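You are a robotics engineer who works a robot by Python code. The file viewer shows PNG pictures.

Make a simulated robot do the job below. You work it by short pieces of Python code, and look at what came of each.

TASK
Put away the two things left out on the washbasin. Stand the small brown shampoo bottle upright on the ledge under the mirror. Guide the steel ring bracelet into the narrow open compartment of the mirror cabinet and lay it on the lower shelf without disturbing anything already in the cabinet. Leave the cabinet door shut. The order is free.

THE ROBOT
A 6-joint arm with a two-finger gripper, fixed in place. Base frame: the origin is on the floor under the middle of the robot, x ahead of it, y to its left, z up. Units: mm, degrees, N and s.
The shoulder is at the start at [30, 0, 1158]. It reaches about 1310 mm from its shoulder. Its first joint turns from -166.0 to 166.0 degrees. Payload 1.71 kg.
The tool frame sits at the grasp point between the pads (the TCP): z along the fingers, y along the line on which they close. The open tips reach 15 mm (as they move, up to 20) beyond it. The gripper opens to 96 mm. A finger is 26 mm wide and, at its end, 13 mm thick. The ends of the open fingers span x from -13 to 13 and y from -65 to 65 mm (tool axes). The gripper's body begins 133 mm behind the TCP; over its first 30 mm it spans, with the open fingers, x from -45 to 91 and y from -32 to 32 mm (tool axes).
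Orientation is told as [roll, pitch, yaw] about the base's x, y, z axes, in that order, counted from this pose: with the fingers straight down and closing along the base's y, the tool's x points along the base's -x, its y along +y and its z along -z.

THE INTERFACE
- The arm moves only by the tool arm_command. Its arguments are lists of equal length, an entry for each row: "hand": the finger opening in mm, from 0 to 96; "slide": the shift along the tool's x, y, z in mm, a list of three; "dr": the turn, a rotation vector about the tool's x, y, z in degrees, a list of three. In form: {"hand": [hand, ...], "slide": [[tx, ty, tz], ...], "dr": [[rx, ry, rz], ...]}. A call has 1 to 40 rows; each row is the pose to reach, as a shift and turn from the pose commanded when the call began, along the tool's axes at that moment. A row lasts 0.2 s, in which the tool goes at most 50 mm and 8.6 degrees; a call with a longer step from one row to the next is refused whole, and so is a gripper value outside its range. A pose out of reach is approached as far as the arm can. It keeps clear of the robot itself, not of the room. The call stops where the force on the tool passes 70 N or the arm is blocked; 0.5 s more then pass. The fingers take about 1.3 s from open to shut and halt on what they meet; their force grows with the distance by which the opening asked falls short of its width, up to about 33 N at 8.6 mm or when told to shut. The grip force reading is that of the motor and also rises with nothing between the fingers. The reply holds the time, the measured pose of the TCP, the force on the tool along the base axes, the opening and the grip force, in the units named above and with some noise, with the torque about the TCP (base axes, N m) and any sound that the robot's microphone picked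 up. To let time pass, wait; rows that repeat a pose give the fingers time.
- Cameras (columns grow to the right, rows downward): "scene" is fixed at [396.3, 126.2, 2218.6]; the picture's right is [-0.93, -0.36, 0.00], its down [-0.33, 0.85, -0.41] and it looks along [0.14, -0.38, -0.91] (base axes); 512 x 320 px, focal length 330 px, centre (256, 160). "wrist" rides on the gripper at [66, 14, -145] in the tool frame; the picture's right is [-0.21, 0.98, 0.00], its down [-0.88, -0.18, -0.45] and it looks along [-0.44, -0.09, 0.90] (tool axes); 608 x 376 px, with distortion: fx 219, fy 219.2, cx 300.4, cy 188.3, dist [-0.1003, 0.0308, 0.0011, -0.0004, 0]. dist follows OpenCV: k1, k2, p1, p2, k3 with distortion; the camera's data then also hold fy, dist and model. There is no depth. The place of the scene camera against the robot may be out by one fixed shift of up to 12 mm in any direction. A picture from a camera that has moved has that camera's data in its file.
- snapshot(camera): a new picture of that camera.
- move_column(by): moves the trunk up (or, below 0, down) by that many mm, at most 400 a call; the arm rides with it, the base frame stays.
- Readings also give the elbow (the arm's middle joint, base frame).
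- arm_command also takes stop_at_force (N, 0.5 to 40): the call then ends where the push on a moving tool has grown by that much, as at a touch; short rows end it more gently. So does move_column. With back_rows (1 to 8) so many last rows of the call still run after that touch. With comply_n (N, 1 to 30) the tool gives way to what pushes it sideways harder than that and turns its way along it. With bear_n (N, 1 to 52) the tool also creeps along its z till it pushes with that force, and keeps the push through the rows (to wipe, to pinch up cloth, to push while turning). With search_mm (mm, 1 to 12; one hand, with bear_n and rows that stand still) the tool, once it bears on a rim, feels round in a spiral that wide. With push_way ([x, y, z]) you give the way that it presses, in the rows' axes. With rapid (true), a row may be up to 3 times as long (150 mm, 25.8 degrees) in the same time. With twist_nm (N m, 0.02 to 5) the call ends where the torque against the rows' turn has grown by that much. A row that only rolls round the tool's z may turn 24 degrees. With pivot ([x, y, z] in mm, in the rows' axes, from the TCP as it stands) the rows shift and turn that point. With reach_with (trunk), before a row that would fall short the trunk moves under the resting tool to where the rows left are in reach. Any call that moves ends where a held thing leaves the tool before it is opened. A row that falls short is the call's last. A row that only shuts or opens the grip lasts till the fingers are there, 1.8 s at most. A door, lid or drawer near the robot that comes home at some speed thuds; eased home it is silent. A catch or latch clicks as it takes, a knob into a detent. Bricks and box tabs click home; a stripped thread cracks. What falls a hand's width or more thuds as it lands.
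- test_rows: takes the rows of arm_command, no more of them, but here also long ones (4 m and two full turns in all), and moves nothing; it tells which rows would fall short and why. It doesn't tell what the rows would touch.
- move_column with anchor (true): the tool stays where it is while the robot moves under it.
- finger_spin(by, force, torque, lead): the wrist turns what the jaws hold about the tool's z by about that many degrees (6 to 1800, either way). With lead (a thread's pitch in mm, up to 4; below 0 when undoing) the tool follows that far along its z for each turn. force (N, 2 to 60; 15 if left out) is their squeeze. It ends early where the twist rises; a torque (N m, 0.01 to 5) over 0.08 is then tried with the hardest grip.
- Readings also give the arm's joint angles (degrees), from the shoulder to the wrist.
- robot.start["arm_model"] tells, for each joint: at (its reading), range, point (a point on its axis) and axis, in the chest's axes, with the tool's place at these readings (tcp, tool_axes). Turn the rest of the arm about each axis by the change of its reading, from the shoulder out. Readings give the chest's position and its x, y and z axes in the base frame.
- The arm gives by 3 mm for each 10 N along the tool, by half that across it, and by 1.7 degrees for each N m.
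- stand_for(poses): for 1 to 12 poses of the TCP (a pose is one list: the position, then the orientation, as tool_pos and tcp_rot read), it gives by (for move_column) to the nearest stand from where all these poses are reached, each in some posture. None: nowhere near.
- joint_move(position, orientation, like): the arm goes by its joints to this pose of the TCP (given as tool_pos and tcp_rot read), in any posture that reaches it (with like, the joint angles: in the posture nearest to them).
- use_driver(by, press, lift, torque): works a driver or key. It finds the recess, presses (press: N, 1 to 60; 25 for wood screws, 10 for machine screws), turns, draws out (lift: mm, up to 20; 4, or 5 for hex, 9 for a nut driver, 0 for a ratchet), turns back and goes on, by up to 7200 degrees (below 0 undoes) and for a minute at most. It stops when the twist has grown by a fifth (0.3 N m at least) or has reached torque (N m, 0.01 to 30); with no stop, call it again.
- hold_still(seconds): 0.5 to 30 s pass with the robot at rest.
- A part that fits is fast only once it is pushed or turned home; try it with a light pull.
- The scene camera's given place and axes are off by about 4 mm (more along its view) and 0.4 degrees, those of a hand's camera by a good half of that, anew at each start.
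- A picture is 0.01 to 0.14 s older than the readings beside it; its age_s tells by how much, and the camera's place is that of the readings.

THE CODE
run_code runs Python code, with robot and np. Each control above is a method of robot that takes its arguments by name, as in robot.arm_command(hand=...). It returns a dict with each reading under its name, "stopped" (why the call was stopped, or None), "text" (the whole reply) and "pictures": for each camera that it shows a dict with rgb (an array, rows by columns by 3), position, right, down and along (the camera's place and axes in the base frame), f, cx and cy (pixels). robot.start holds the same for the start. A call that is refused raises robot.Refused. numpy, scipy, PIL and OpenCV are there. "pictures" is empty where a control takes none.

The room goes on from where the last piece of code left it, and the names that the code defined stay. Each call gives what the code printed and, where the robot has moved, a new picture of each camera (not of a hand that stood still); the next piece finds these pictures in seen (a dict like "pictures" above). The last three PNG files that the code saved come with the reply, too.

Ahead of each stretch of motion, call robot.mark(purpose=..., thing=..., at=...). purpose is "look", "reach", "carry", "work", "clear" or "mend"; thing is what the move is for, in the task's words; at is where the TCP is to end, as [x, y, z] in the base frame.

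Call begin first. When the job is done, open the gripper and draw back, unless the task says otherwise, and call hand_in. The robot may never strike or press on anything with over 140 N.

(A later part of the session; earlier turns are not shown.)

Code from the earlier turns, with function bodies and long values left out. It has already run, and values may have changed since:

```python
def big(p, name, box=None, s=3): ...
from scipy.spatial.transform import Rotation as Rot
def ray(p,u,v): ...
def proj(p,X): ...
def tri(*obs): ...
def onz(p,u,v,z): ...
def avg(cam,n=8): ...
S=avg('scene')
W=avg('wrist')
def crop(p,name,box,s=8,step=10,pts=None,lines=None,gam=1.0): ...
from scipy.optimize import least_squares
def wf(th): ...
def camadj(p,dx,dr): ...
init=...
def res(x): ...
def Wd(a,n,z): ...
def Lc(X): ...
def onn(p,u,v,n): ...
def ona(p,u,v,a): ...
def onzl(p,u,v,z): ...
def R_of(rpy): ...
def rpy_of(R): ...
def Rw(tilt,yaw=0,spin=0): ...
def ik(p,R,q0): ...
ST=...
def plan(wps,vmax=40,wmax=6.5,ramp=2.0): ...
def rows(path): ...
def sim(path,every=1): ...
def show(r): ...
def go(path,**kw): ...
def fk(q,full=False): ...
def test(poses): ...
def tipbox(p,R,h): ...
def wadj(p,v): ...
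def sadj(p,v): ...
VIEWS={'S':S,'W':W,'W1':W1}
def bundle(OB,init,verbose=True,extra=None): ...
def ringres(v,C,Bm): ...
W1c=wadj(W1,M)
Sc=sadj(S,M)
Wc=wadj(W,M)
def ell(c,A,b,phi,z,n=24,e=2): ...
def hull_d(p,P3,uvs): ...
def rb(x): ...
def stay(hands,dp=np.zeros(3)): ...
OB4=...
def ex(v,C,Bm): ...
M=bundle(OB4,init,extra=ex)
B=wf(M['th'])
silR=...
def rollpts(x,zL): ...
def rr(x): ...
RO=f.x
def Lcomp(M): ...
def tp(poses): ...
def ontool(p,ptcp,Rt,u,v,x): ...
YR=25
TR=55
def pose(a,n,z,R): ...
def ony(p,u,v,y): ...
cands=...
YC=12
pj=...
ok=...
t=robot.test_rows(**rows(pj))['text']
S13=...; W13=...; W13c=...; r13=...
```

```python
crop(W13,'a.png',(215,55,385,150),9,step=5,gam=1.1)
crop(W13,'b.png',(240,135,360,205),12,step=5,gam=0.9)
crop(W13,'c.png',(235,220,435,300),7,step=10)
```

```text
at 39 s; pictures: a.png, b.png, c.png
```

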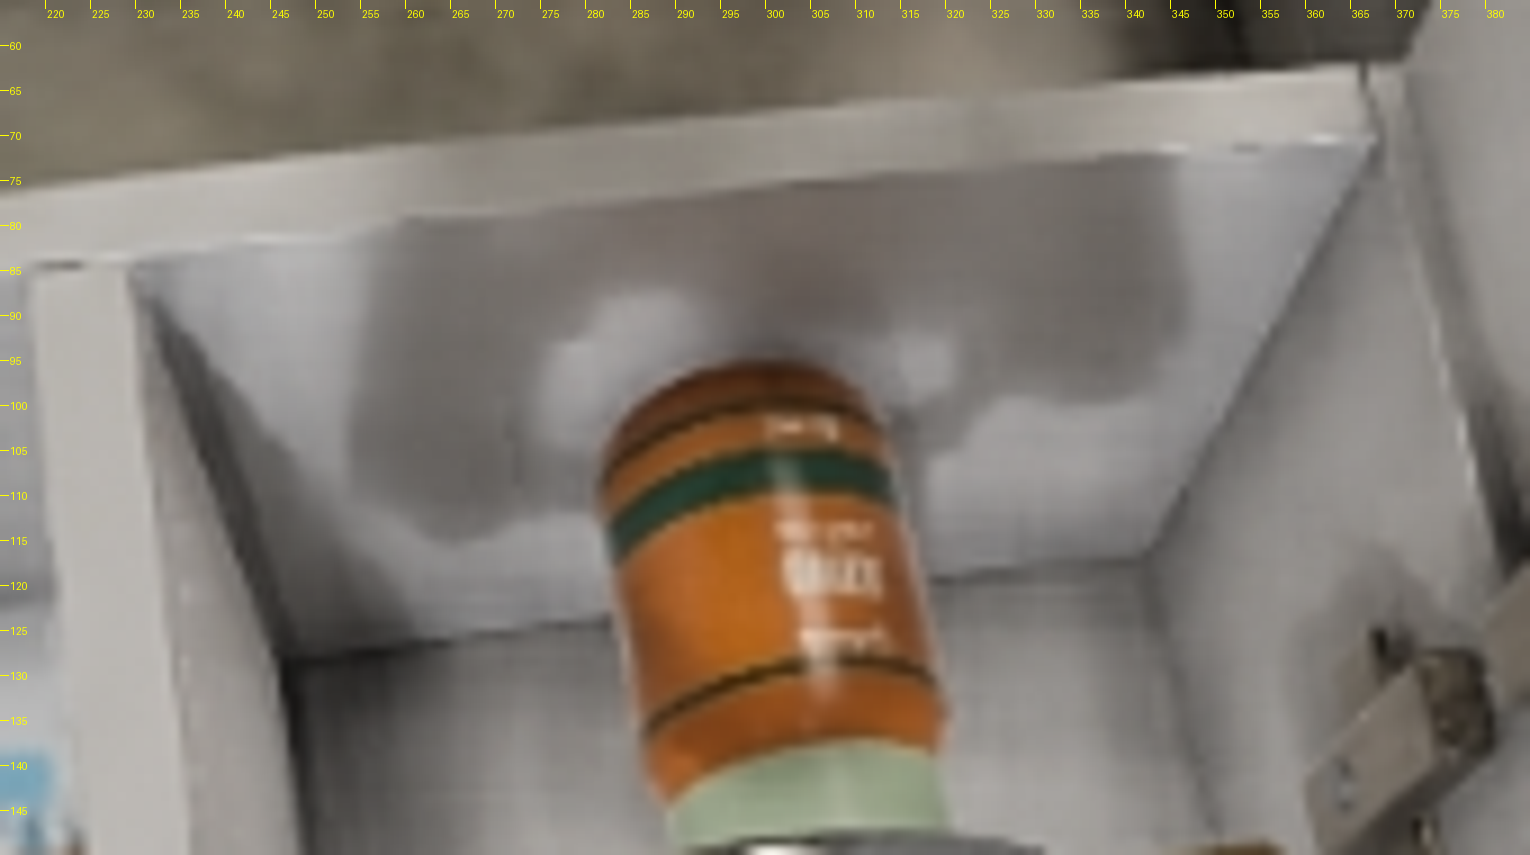

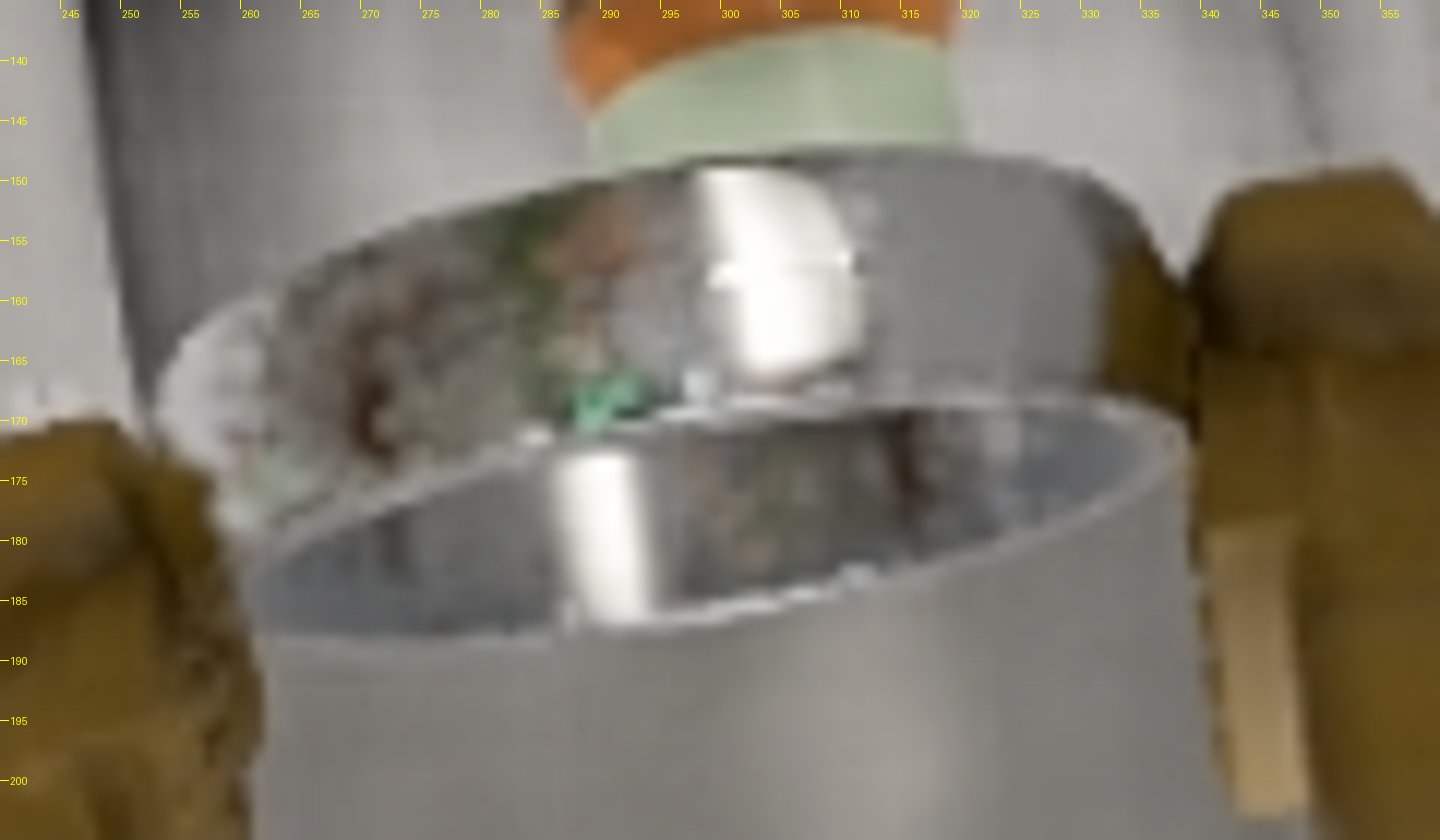

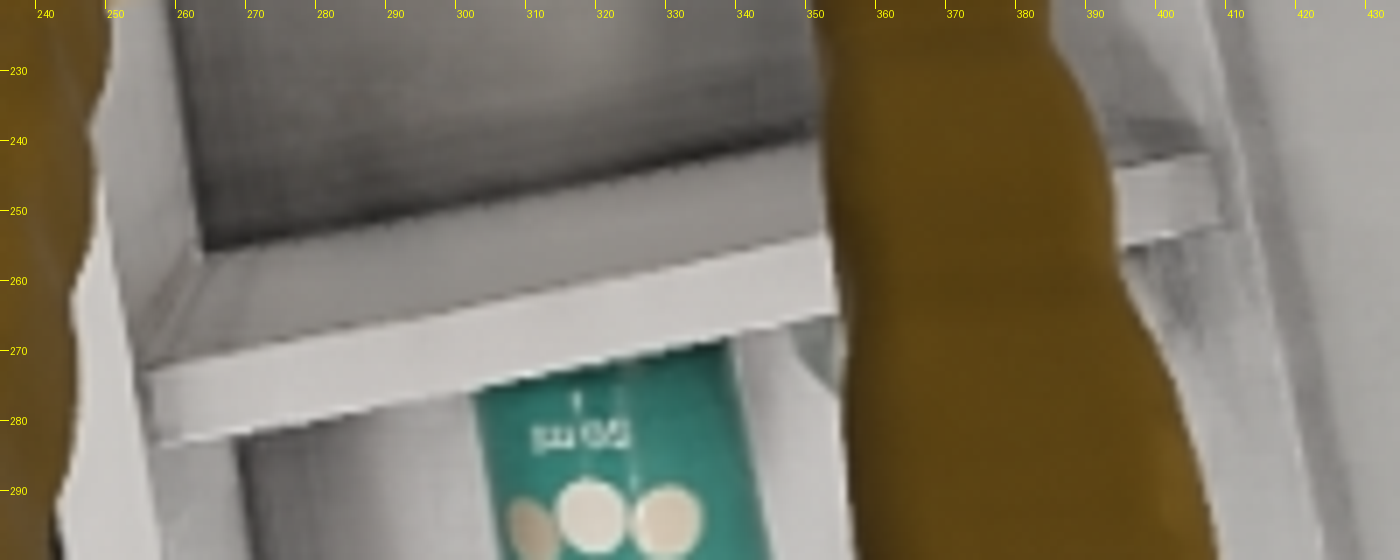

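```python
VIEWS['W13']=W13
OB5=OB4+[('W13',('aD2','nF','zL'),229.3,84),('W13',('aD1','nF','zL'),218.3,85),('W13',('aL','nF','zL'),367.8,70.8),('W13',('aL','nB','zL'),342.3,116.5),('W13',('aD2','nB','zL'),246.5,128.5),
('W13',('aD2','nS','zMu'),255.8,273),('W13',('aD2','nS','zM'),257,283.7),('W13',('aL','nS','zMu'),407.3,241.5),('W13',('aL','nS','zM'),409.2,251.5),('W13',('aD2','nB','zMu'),264,256),('W13',('aL','nF','zBot'),366.3,62)]
OB5=[o for o in OB5 if o[1][0]!='rA']
init.update(M)
M2=bundle(OB5,{k:v for k,v in init.items() if k not in('rA','rN','rZ')},extra=ex)
M.update(M2); Bo=B.copy(); B=wf(M['th']); TH=M['th']
for k in VIEWS: globals()[k+'c']=(sadj if k[0]=='S' else wadj)(VIEWS[k],M)
silR.append(('W13',[(281.7,106),(284,101),(290,96.7),(299,94.6),(307,95.7),(312,99.5),(314.3,104),(316.7,115),(319.8,133),(283,117),(286.3,136)]))
f=least_squares(rr,RO); RO=f.x; print(RO.round(1), f.fun)
for nm,C_ in (('front-left',(M['aL']-32.6,M['nF']+32.6)),('back-left',(M['aL']-32.6,M['nB']-32.6)),('front-right',(M['aD2']+32.6,M['nF']+32.6)),('back-right',(M['aD2']+32.6,M['nB']-32.6))):
    print(nm,np.round(C_,1),'gap',round(np.hypot(C_[0]-RO[0],C_[1]-RO[1])-32.6-RO[2],1))
print('direct W13: left',onzl(W13c,367.8,70.8,M['zL']),onzl(W13c,342.3,116.5,M['zL']),'right',onzl(W13c,229.3,84,M['zL']),onzl(W13c,246.5,128.5,M['zL']),'rollon front',onzl(W13c,299,94.6,M['zL']))
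# held ring: centre + tilt from the wrist picture and the scene picture
S13c=sadj(S13,M)
topo=[(262,188.6),(275,189.3),(290,188.3),(305,186),(320,181.7),(332,177),(338.7,172),(334,168),(322,167),(305,167.3),(287,170.5),(270,176),(261,180.5)]
boto=[(253.3,166.5),(257,161.5),(265,156.7),(280,151.6),(298,148),(313,146.8),(326,148.3),(333,151.5)]
def ringpts(c,rx,ry,rad,dz,n=120):
    t=np.linspace(0,2*np.pi,n); Q=np.stack([rad*np.cos(t),rad*np.sin(t),np.full(n,dz)],1)
    Q=Q@Rot.from_rotvec(np.radians([rx,ry,0])).as_matrix().T
    return (Q+np.array(c))@B.T
def rh(x):
    c=x[:3]
    return np.r_[np.array(hull_d(W13c,ringpts(c,x[3],x[4],32.1,5.9),topo)+hull_d(W13c,ringpts(c,x[3],x[4],32.1,-5.9),boto))/.5]
tcp13=Lc(r13['tool_pos'])
f=least_squares(rh,np.r_[tcp13+[1,6,-12],0,0]); print('ring',f.x,'rel',f.x[:3]-tcp13,np.sqrt(np.diag(np.linalg.inv(f.jac.T@f.jac))),f.fun); RH=f.x
crop(S13c,'a.png',(160,115,230,180),16,step=5,lines=[ringpts(RH[:3],RH[3],RH[4],32.1,5.9,30),ringpts(RH[:3],RH[3],RH[4],28.7,5.9,30)]+rollpts(RO,M['zL'])[2:5])
```

```text
th=44.8(0.1), aR=-36.5(1.4), nF=632.4(0.7), zL=1357.2(1.0), aD1=295.3(1.4), aD2=306.9(1.3), aL=457.6(1.6), nM=706.7(0.8), nB=742.5(1.3), zM=1555.2(1.1), nS=638.9(1.2), zT=1770.1(2.3), zTT=1808.6(2.6), aLL=471.9(2.0), dA=449.7(2.0), dN=454.9(1.4), zD=1345.0(3.1), dA2=461.5(2.1), dN2=455.1(1.8), zDT=1764.9(3.4), sx=-1.6(2.5), sy=-11.3(2.8), sz=-12.0(3.5), srx=0.1(0.1), sry=-0.0(0.1), srz=-0.0(0.2), wrx=0.0(0.1), wry=0.0(0.1), wrz=-0.2(0.1), wx=-1.4(0.6), wy=-2.8(1.0), wz=0.9(0.7), zBot=1346.0(1.2), aRR=-49.9(1.6), zMu=1545.1(1.0), nq=720.3(1.7), bA=3.9(1.3), bN=640.8(0.5), bZ=812.9(1.1), cA=-82.4(1.4), cN=698.0(1.2), cZ=923.5(1.1), sA=231.3(2.5), sN=652.4(4.6), sZ=819.8(15.2), ro=32.1(0.2), ri=28.7(0.2), bh=11.8(0.4)
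  big ('S', ('aD2', 'nB', 'zM'), 185, 74) [ 1.  -1.2]
  big ('S', ('aD2', 'nS', 'zM'), 199.3, 105.5) [1.2 0.1]
  big ('W7', ('aR', 'nM', 'zL'), 247.5, 166) [-1.8  1.6]
[381.4 686.7  21.   21.5  19.6  96.1] [ 0.4  0.1  0.7  0.6 -0.7  0.1 -0.8 -1.3 -0.2 -0.2 -0.3  1.1  0.4  1.4  1.5  2.1  2.7  1.1 -0.7 -1.5 -1.4 -0.4 -0.6 -1.  -0.6 -0.7 -1.1  0.5 -0.3
  0.4  0.6  0.2  0.4  0.6  0.3 -0.4 -0.6  0.6  0.6 -1.   0.2 -0.3]
front-left [425. 665.] gap -5.0
back-left [425.  709.9] gap -4.3
front-right [339.5 665. ] gap -6.4
back-right [339.5 709.9] gap -5.7
direct W13: left [ 457.5  632.4 1357.2] [ 457.6  739.4 1357.2] right [ 306.3  632.8 1357.2] [ 307.9  740.5 1357.2] rollon front [ 382.2  667.  1357.2]
ring [ 353.7  588.3 1470.1    0.7    0.2] rel [ -1.7   3.2 -13.6] [0.3 1.  0.3 0.3 0.3] [-1.4 -0.5  0.3  1.   0.1 -0.4 -1.3 -2.5 -2.1 -0.1 -0.3 -1.8 -3.4 -2.1  0.8  2.   2.2  2.4  2.4  0.9 -1.3]
at 39 s; pictures: a.png
```

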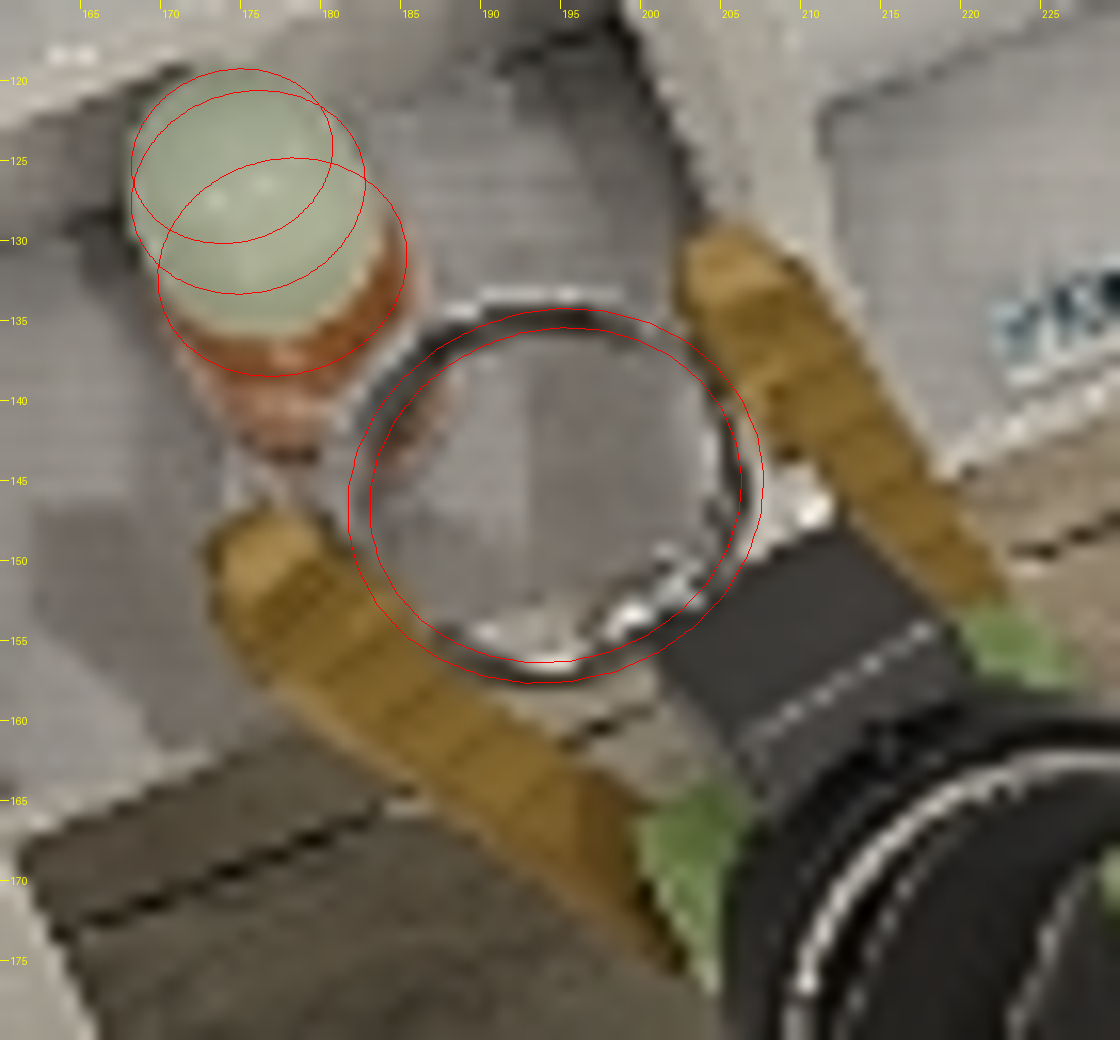

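```python
print('black piece',onzl(S13c,200,155,1597),onzl(S13c,212,148,1597),'tcp',tcp13)
ST['p']=np.array(r13['tool_pos']); ST['R']=R_of(r13['tcp_rot']); RC=ST['R'].copy()
REL=np.array([-0.8,4.3])
T=np.array([RO[0],RO[1]+0.5])-REL; print('target',T)
pk=plan([(T[0],T[1],1481,RC,52)],vmax=18)
pl=[(Wd(T[0],T[1],1372),RC,52)]
t=robot.test_rows(**rows(pk+pl))['text']; print(t)
if 'every row' in t:
    r=go(pk); r14=r
    W14=avg('wrist',6); W14c=wadj(W14,M); S14=avg('scene',3); S14c=sadj(S14,M)
    rc=Lc(r['tool_pos'])+np.array([*REL,-13.6])
    LL=[ringpts(rc,RH[3],RH[4],32.1,5.9,30),ringpts(rc,RH[3],RH[4],32.1,-5.9,30)]
    crop(W14c,'a.png',(200,20,400,220),6,step=10,lines=rollpts(RO,M['zL'])+LL+Lcomp(M))
    crop(S14c,'b.png',(140,95,225,175),13,step=5,lines=LL[:1])
```

```text
black piece [ 352.1  499.4 1597. ] [ 324.2  504.3 1597. ] tcp [ 355.4  585.1 1483.7]
target [382.2 682.9]
every row is in reach
t 41.0 stop None | tcp [ 385.5  682.  1481. ] rot [0.3, -55.3, -33.7] F(a,n,z) [-0.4 -0.2 -0.1] M [0.01, -0.02, -0.02] w 64.1 gf 29.1 q [10.6, 0.8, 0.0, 67.7, -29.3, 39.8, 37.0]
  > joints allow a turn about the tool's z of: [130.0, -210.0]
  err [ 3.2 -0.9  0. ] [ 0.   0.2 -0.1]
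at 41 s; pictures: scene, wrist, a.png, b.png
```

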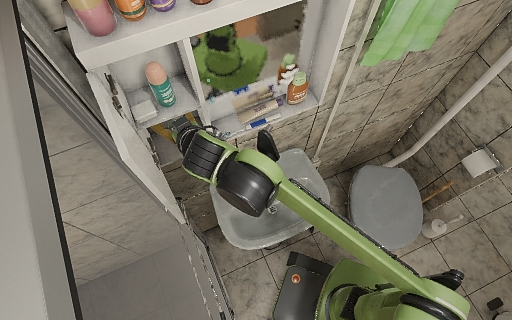

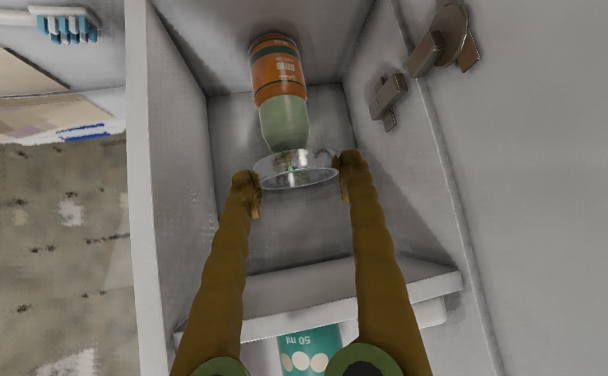

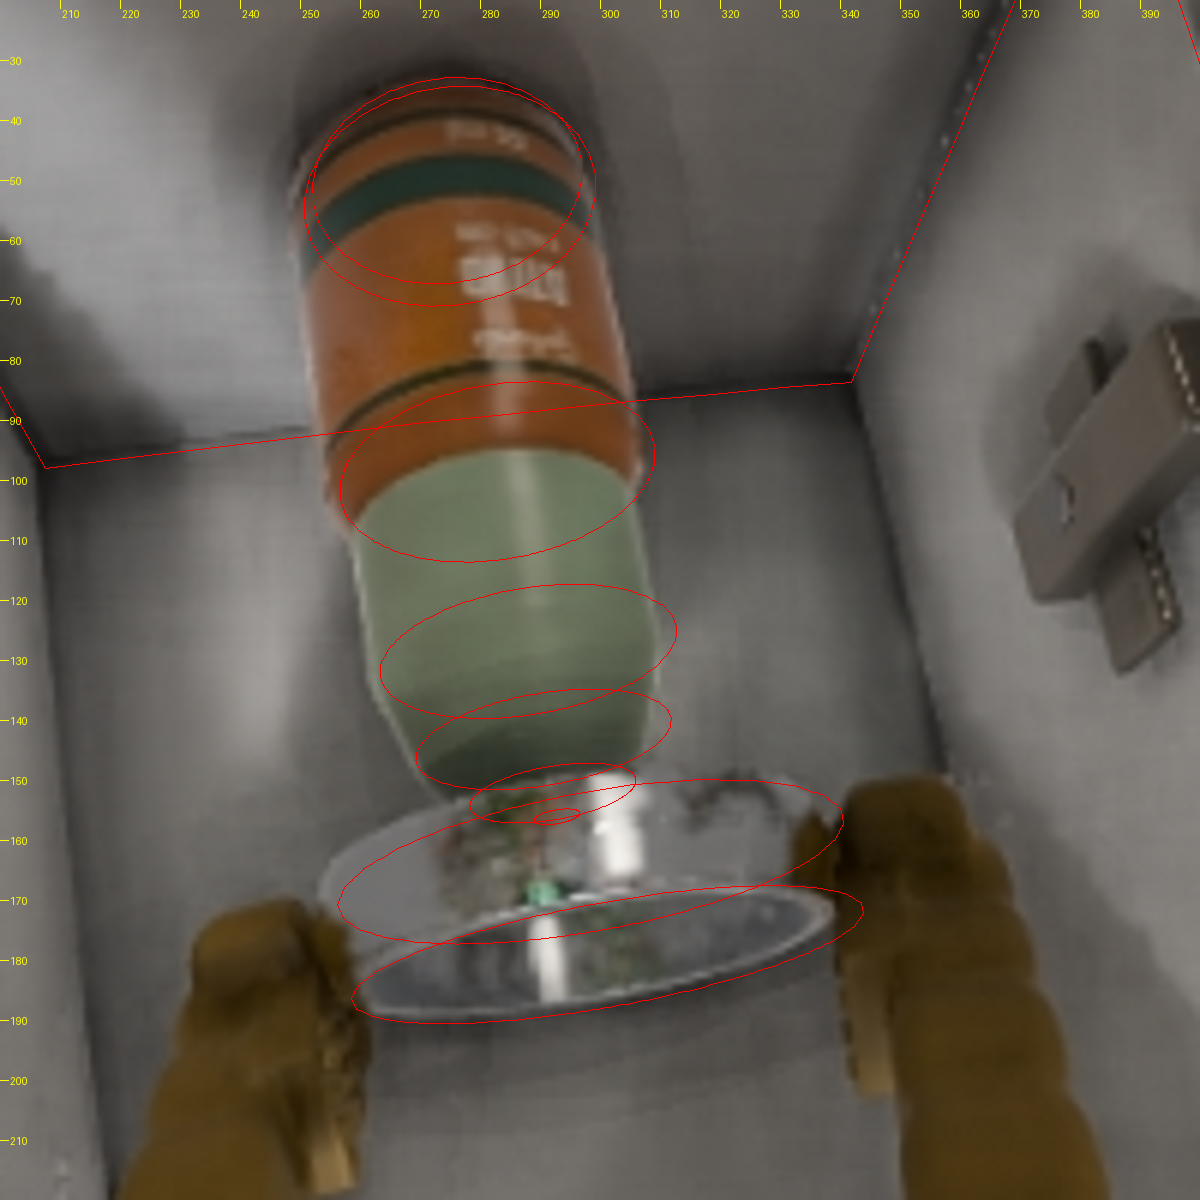

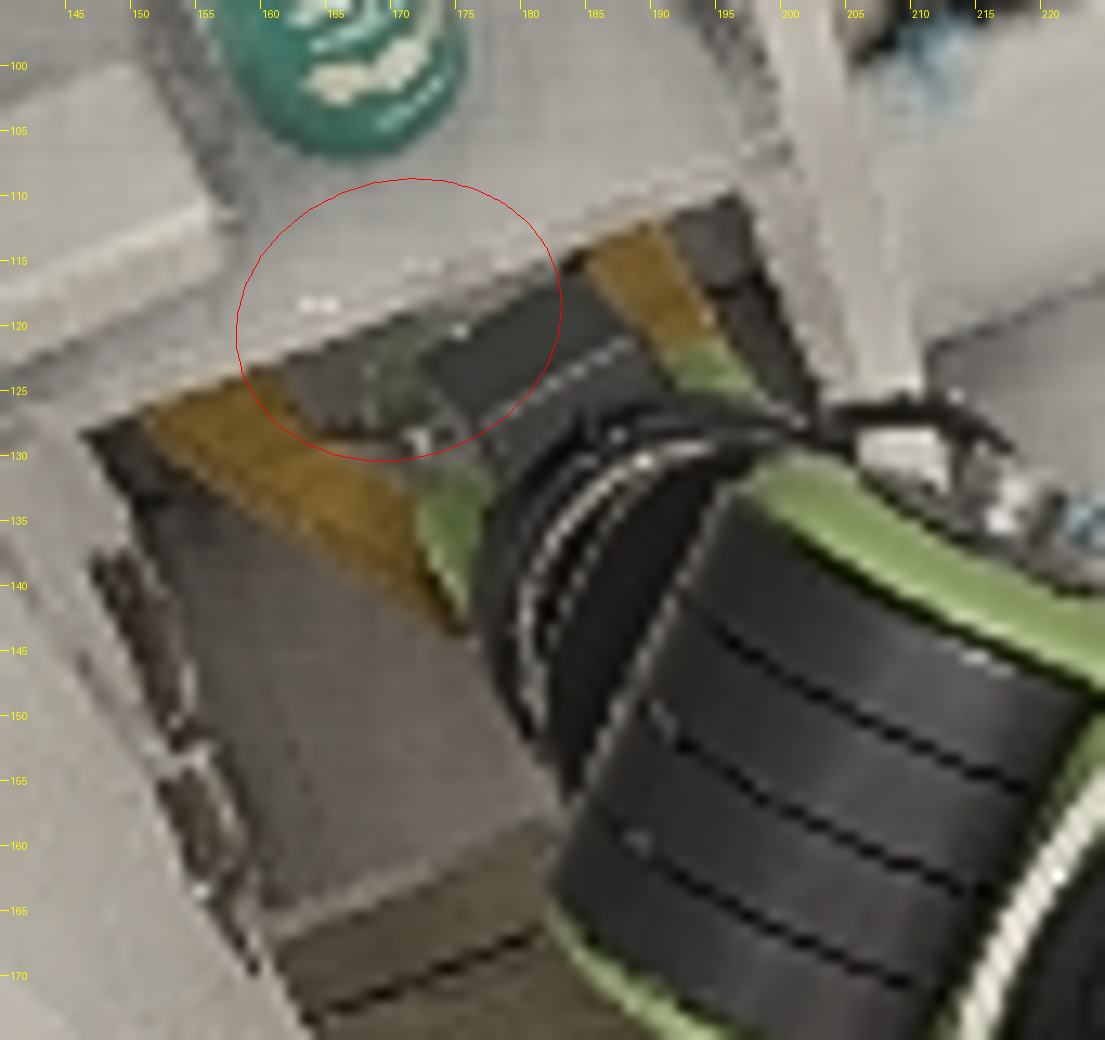

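```python
cur=Lc(ST['p']); print(cur)
lat=np.array([np.cos(np.radians(11.5)),-np.sin(np.radians(11.5))])
T2=cur[:2]-3.6*lat+np.array([0,0.0]); print(T2)
pm=[(Wd(*(cur[:2]+(T2-cur[:2])*0.6),1480),RC,52),(Wd(*T2,1478),RC,52)]+[(Wd(*T2,z),RC,52) for z in np.arange(1474,1437,-4.5)]
r=go(pm,stop_at_force=2.5); r15=r
W15=avg('wrist',6); W15c=wadj(W15,M)
rc=Lc(r['tool_pos'])+np.array([*REL,-13.6])
LL=[ringpts(rc,RH[3],RH[4],32.1,5.9,30),ringpts(rc,RH[3],RH[4],32.1,-5.9,30)]
crop(W15c,'a.png',(210,50,390,240),6,step=10,lines=rollpts(RO,M['zL'])+LL+Lcomp(M))
crop(W15c,'b.png',(230,120,370,230),9,step=5,gam=0.8)
```

```text
[ 382.2  682.9 1481. ]
[378.7 683.6]
t 43.6 stop None | tcp [ 381.   680.4 1437.5] rot [0.3, -55.4, -33.6] F(a,n,z) [-0.3  0.6  0. ] M [0.02, 0.04, -0.01] w 64.1 gf 29.4 q [10.9, -1.2, 0.0, 73.4, -29.1, 39.6, 36.7]
  > joints allow a turn about the tool's z of: [130.0, -210.0]
  err [ 2.3 -3.2 -0.5] [-0.1  0.1 -0.1]
at 44 s; pictures: scene, wrist, a.png, b.png
```

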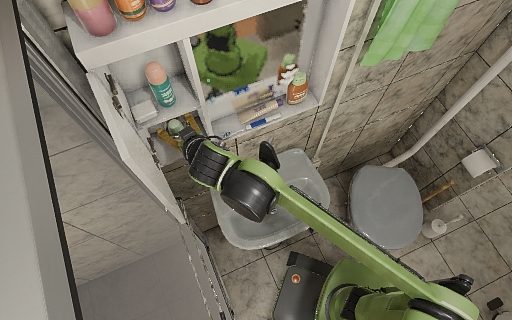

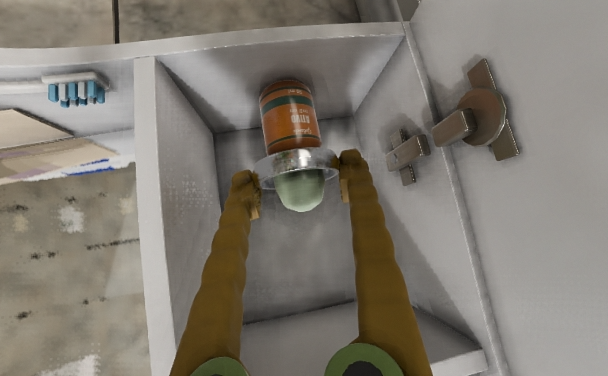

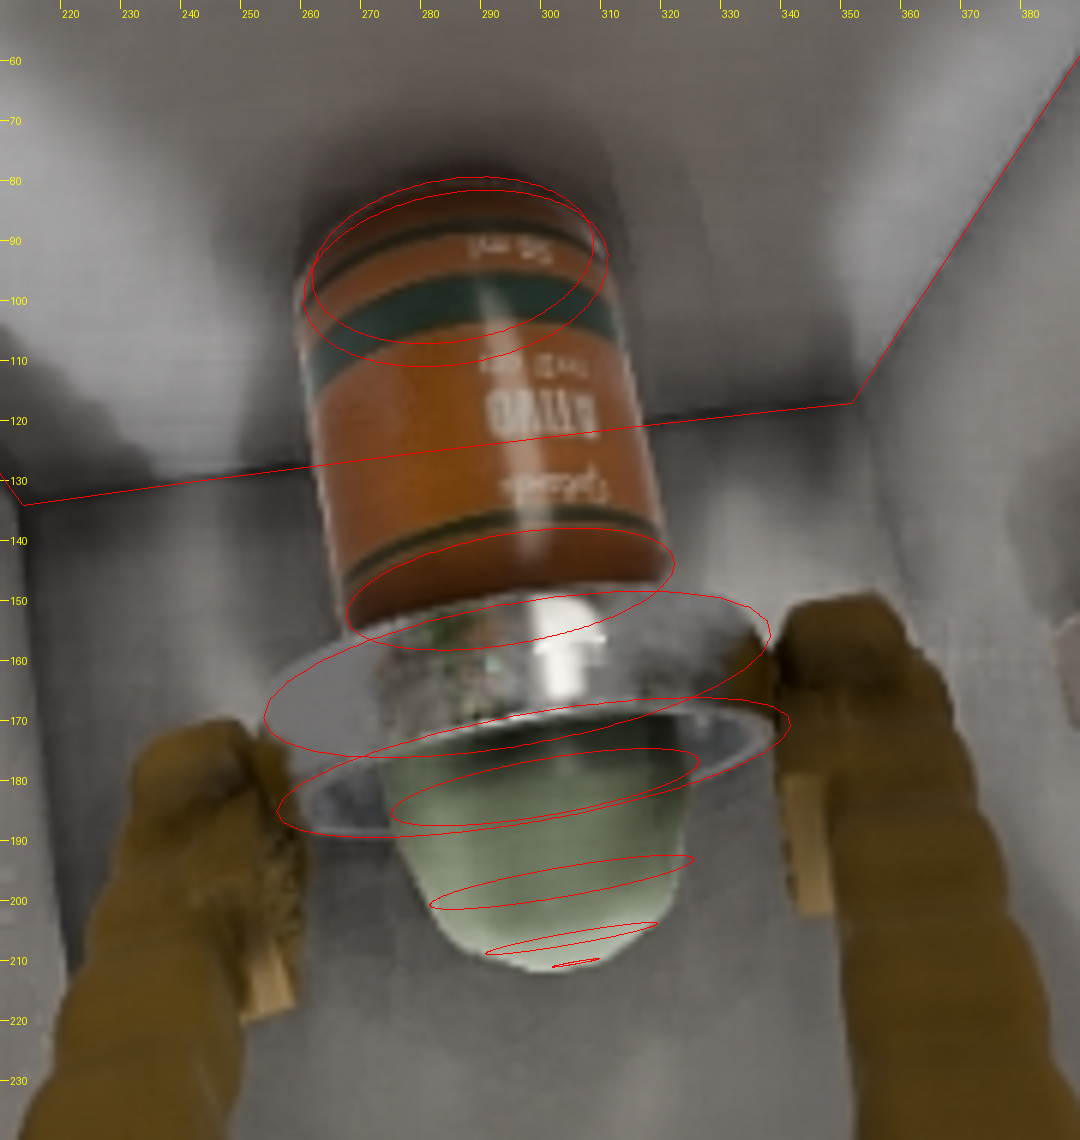

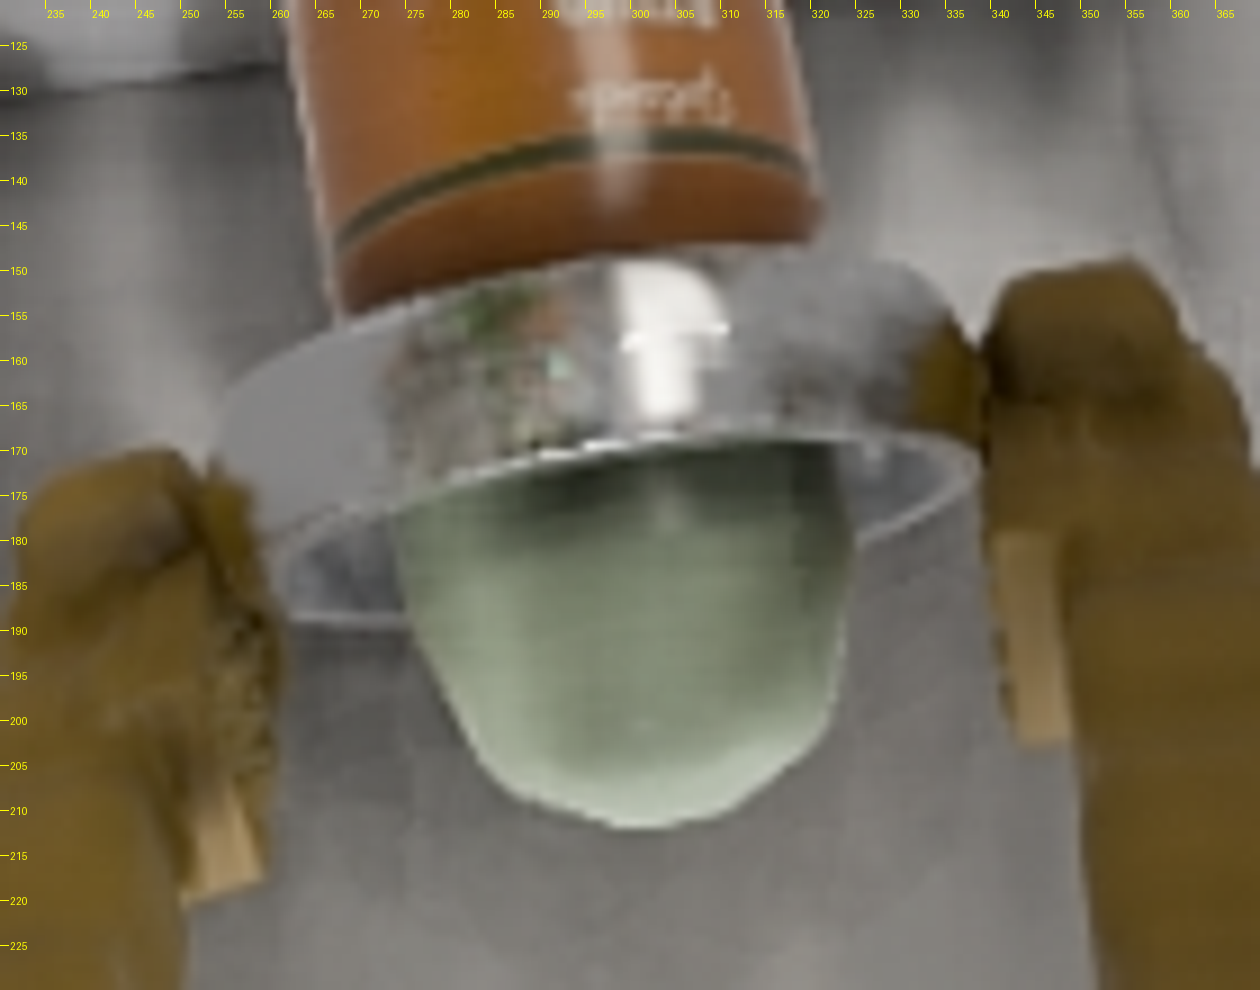

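```python
S15=avg('scene',3); S15c=sadj(S15,M)
crop(S15,'a.png',(155,108,205,150),22,step=5)
crop(S15c,'b.png',(155,108,205,150),22,step=5,lines=[ringpts(rc,RH[3],RH[4],32.1,5.9,30),ringpts(rc,RH[3],RH[4],28.7,5.9,30),ell(RO[:2],19.8,19.8,0,rc[2]+5.9)])
print(rc,RO)
```

```text
[ 380.2  684.7 1423.9] [381.4 686.7  21.   21.5  19.6  96.1]
at 44 s; pictures: a.png, b.png
```

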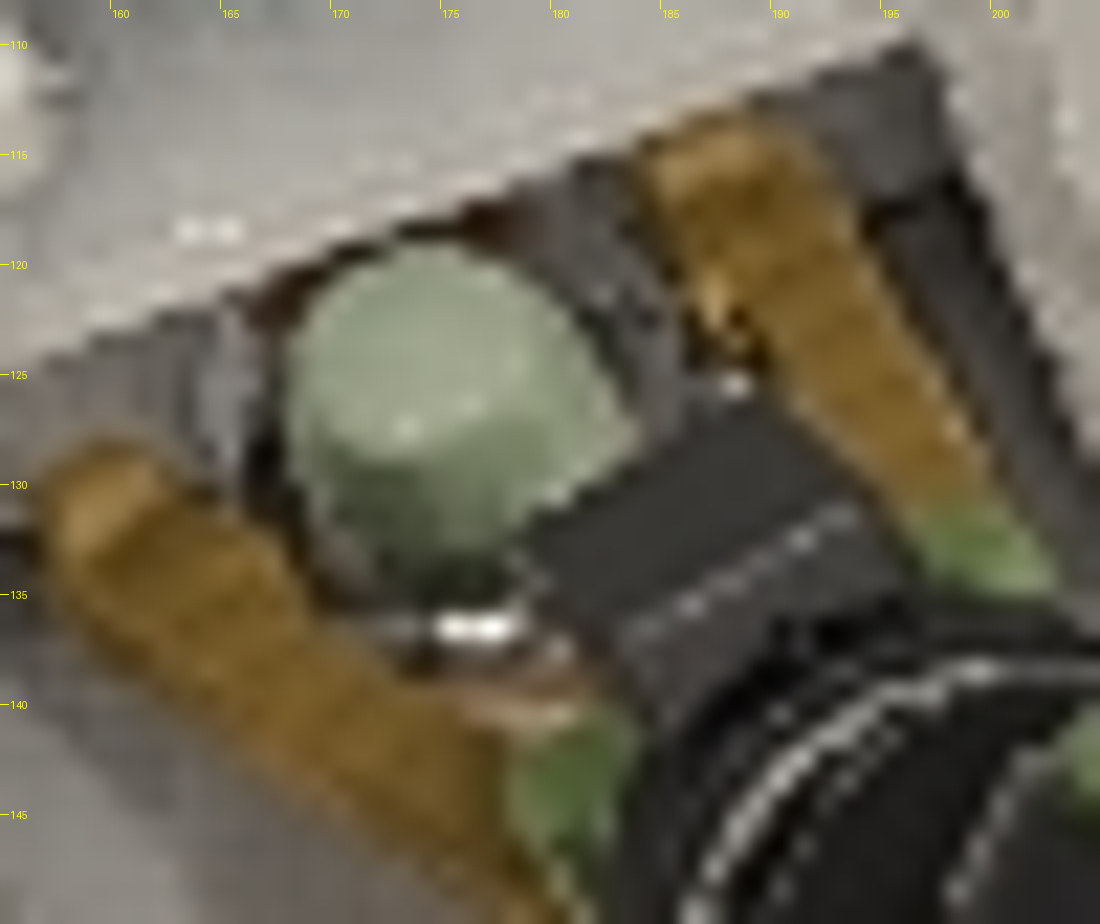

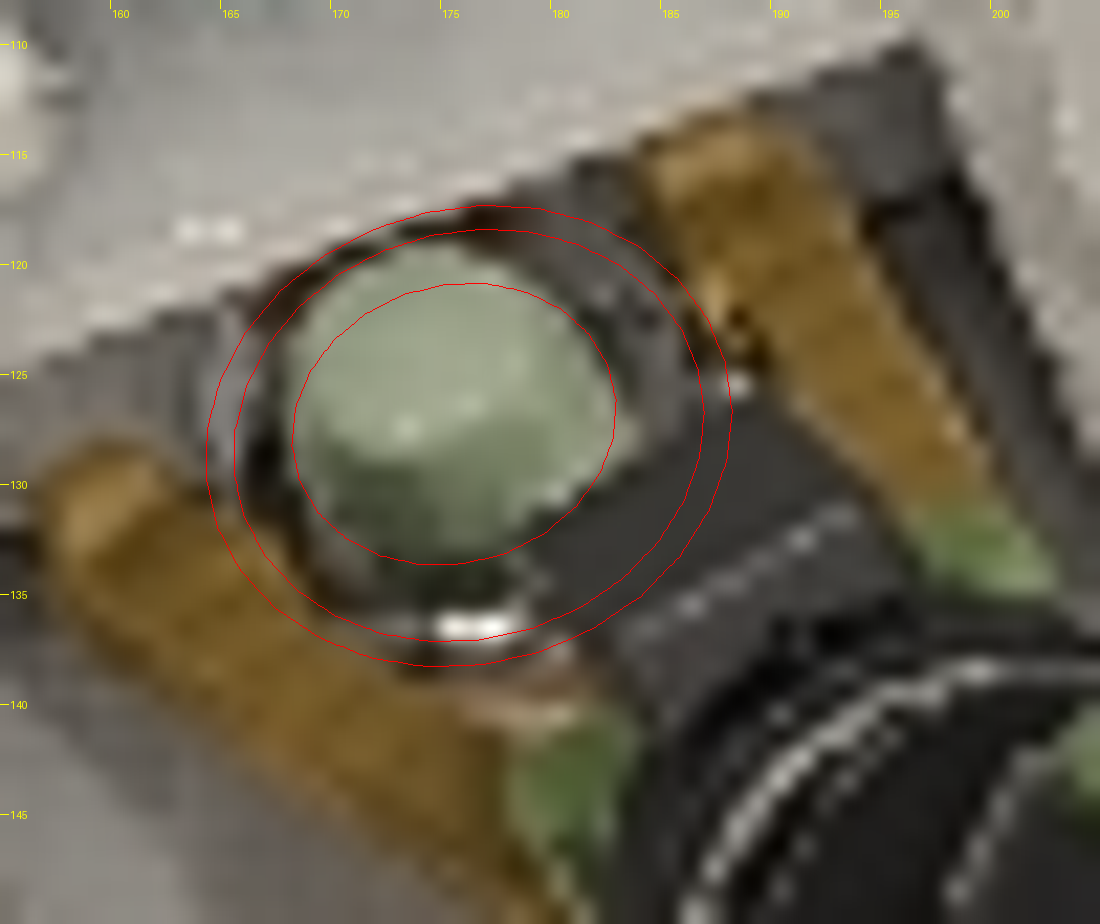

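```python
T3=T2+np.array([0,1.2])
zs=list(np.arange(1433.5,1383,-4.5))+list(np.arange(1382,1369,-1.5))
pn=[(Wd(*(T2+(T3-T2)*min(1,(i+1)/6)),z),RC,52) for i,z in enumerate(zs)]
r=go(pn,stop_at_force=2.5)
r=robot.hold_still(seconds=0.5); show(r); r16=r
W16=avg('wrist',6); W16c=wadj(W16,M)
crop(W16c,'a.png',(200,100,400,300),6,step=10,lines=rollpts(RO,M['zL'])+Lcomp(M),gam=0.8)
```

```text
t 47.4 stop stopped in row 16: the force on the tool changed by as much as was asked; the commanded pose now lies on the row's line, as far along as the tool got | tcp [ 380.6  681.1 1380.5] rot [0.3, -55.4, -33.6] F(a,n,z) [0.6 0.9 2.2] M [-0.02, -0.06, 0.0] w 64.1 gf 28.7 q [11.0, -2.4, 0.0, 80.6, -29.0, 39.6, 36.5]
  > joints allow a turn about the tool's z of: [130.0, -210.0]
  > stopped in row 16: the force on the tool changed by as much as was asked; the commanded pose now lies on the row's line, as far along as the tool got
  err [ 1.9 -3.7 10.5] [-0.1  0.1 -0.1]
t 47.9 stop None | tcp [ 380.5  681.  1380.5] rot [0.3, -55.4, -33.6] F(a,n,z) [ 0.9 -1.1  1.6] M [-0.02, -0.01, -0.02] w 64.1 gf 28.6 q [11.0, -2.4, 0.0, 80.6, -29.0, 39.6, 36.6]
  > mean force: [0.32, 0.62, 1.61]
at 48 s; pictures: scene, wrist, a.png
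```

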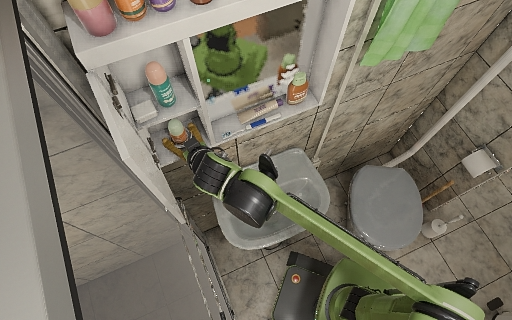

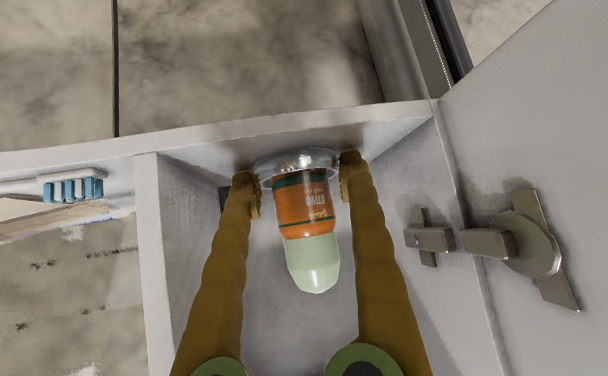

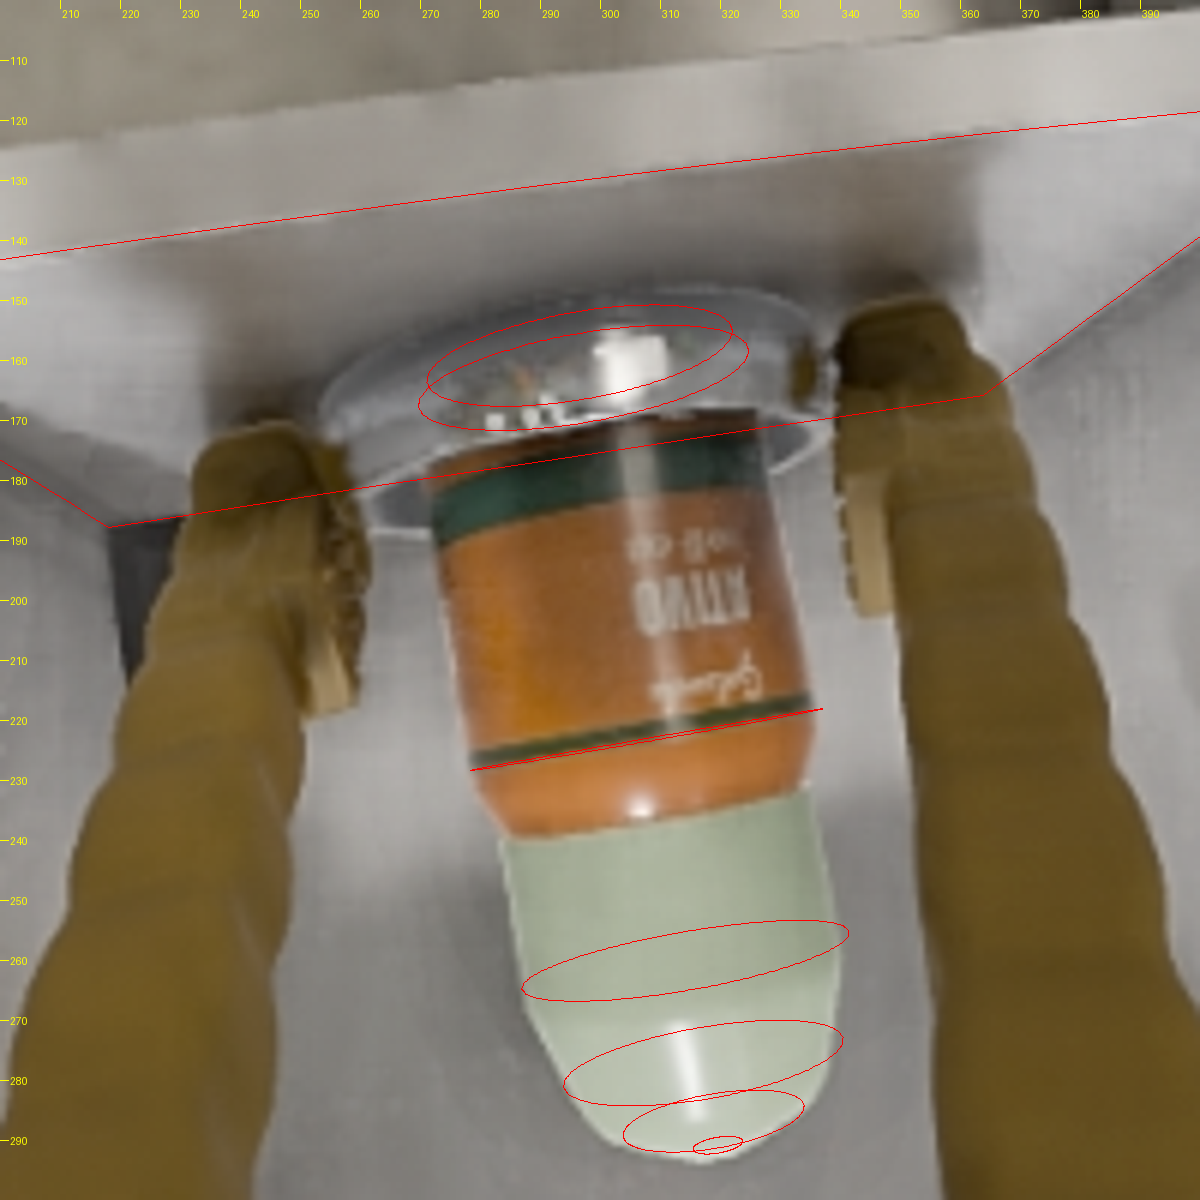

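```python
robot.mark(purpose='clear',thing='steel ring bracelet',at=[float(x) for x in Wd(362,590,1410)])
r=go([(ST['p']+np.array([0,0,0.5]),ST['R'],75)])
W17=avg('wrist',6); W17c=wadj(W17,M)
crop(W17c,'a.png',(200,100,400,300),6,step=10,lines=rollpts(RO,M['zL'])[2:],gam=0.8)
print('door hinge corner',onzl(W13c,371,61.5,1346),onzl(W16c,437.5,98,1346),'bottom edge',onzl(W13c,393,10,1346),onzl(W16c,552,0,1346),onzl(W1c,608,100,1346))
print('knob screw',ona(Wc,435.8,205.5,451),'knob',onn(Sc,166.3,210,480))
print('door outer top',onzl(Sc,86,73.5,1765),onzl(Sc,122,160,1765))
print('screen foot',onzl(Sc,207,246,0),onzl(Sc,233,312,0),onzl(Wc,371,80,0),onzl(Wc,353,108,0))
print('wall profile',[onn(W1c,*uv,748.5) for uv in[(459,157),(517,155),(400,70),(432,60)]], [onn(W13c,*uv,748.5) for uv in[(341,20),(353,62),(382,25)]])
crop(S,'b.png',(0,0,260,320),4,step=20)
crop(W,'c.png',(330,30,608,260),5,step=20)
```

```text
t 48.7 stop None | tcp [ 381.   682.8 1379.5] rot [0.3, -55.3, -33.5] F(a,n,z) [-0.9 -1.3 -0.4] M [0.02, -0.02, 0.0] w 75.1 gf 0.1 q [11.0, -2.5, 0.0, 80.6, -28.9, 39.6, 36.4]
  > joints allow a turn about the tool's z of: [130.0, -210.0]
  err [ 0.4  1.8 -1.5] [-0.1  0.1 -0.1]
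door hinge corner [ 463.9  631.5 1346. ] [ 465.2  633.2 1346. ] bottom edge [ 458.   568.6 1346. ] [ 462.6  576.5 1346. ] [ 462.6  554.4 1346. ]
knob screw [ 451.   497.1 1387.9] knob [ 475.1  480.  1424.1]
door outer top [ 476.1  632.8 1765. ] [ 461.7  454.9 1765. ]
screen foot [512.7 654.8   0. ] [506.4 221.6   0. ] [520.5 157.4   0. ] [535.3 391.2   0. ]
wall profile [array([ 504. ,  748.5, 1243.2]), array([ 651.1,  748.5, 1242.9]), array([513.6, 748.5, 894.9]), array([661. , 748.5, 817.4])] [array([ 503. ,  748.5, 1157.3]), array([ 503.8,  748.5, 1251.2]), array([ 581.6,  748.5, 1172.4])]
at 49 s; pictures: scene, wrist, a.png, b.png, c.png
```

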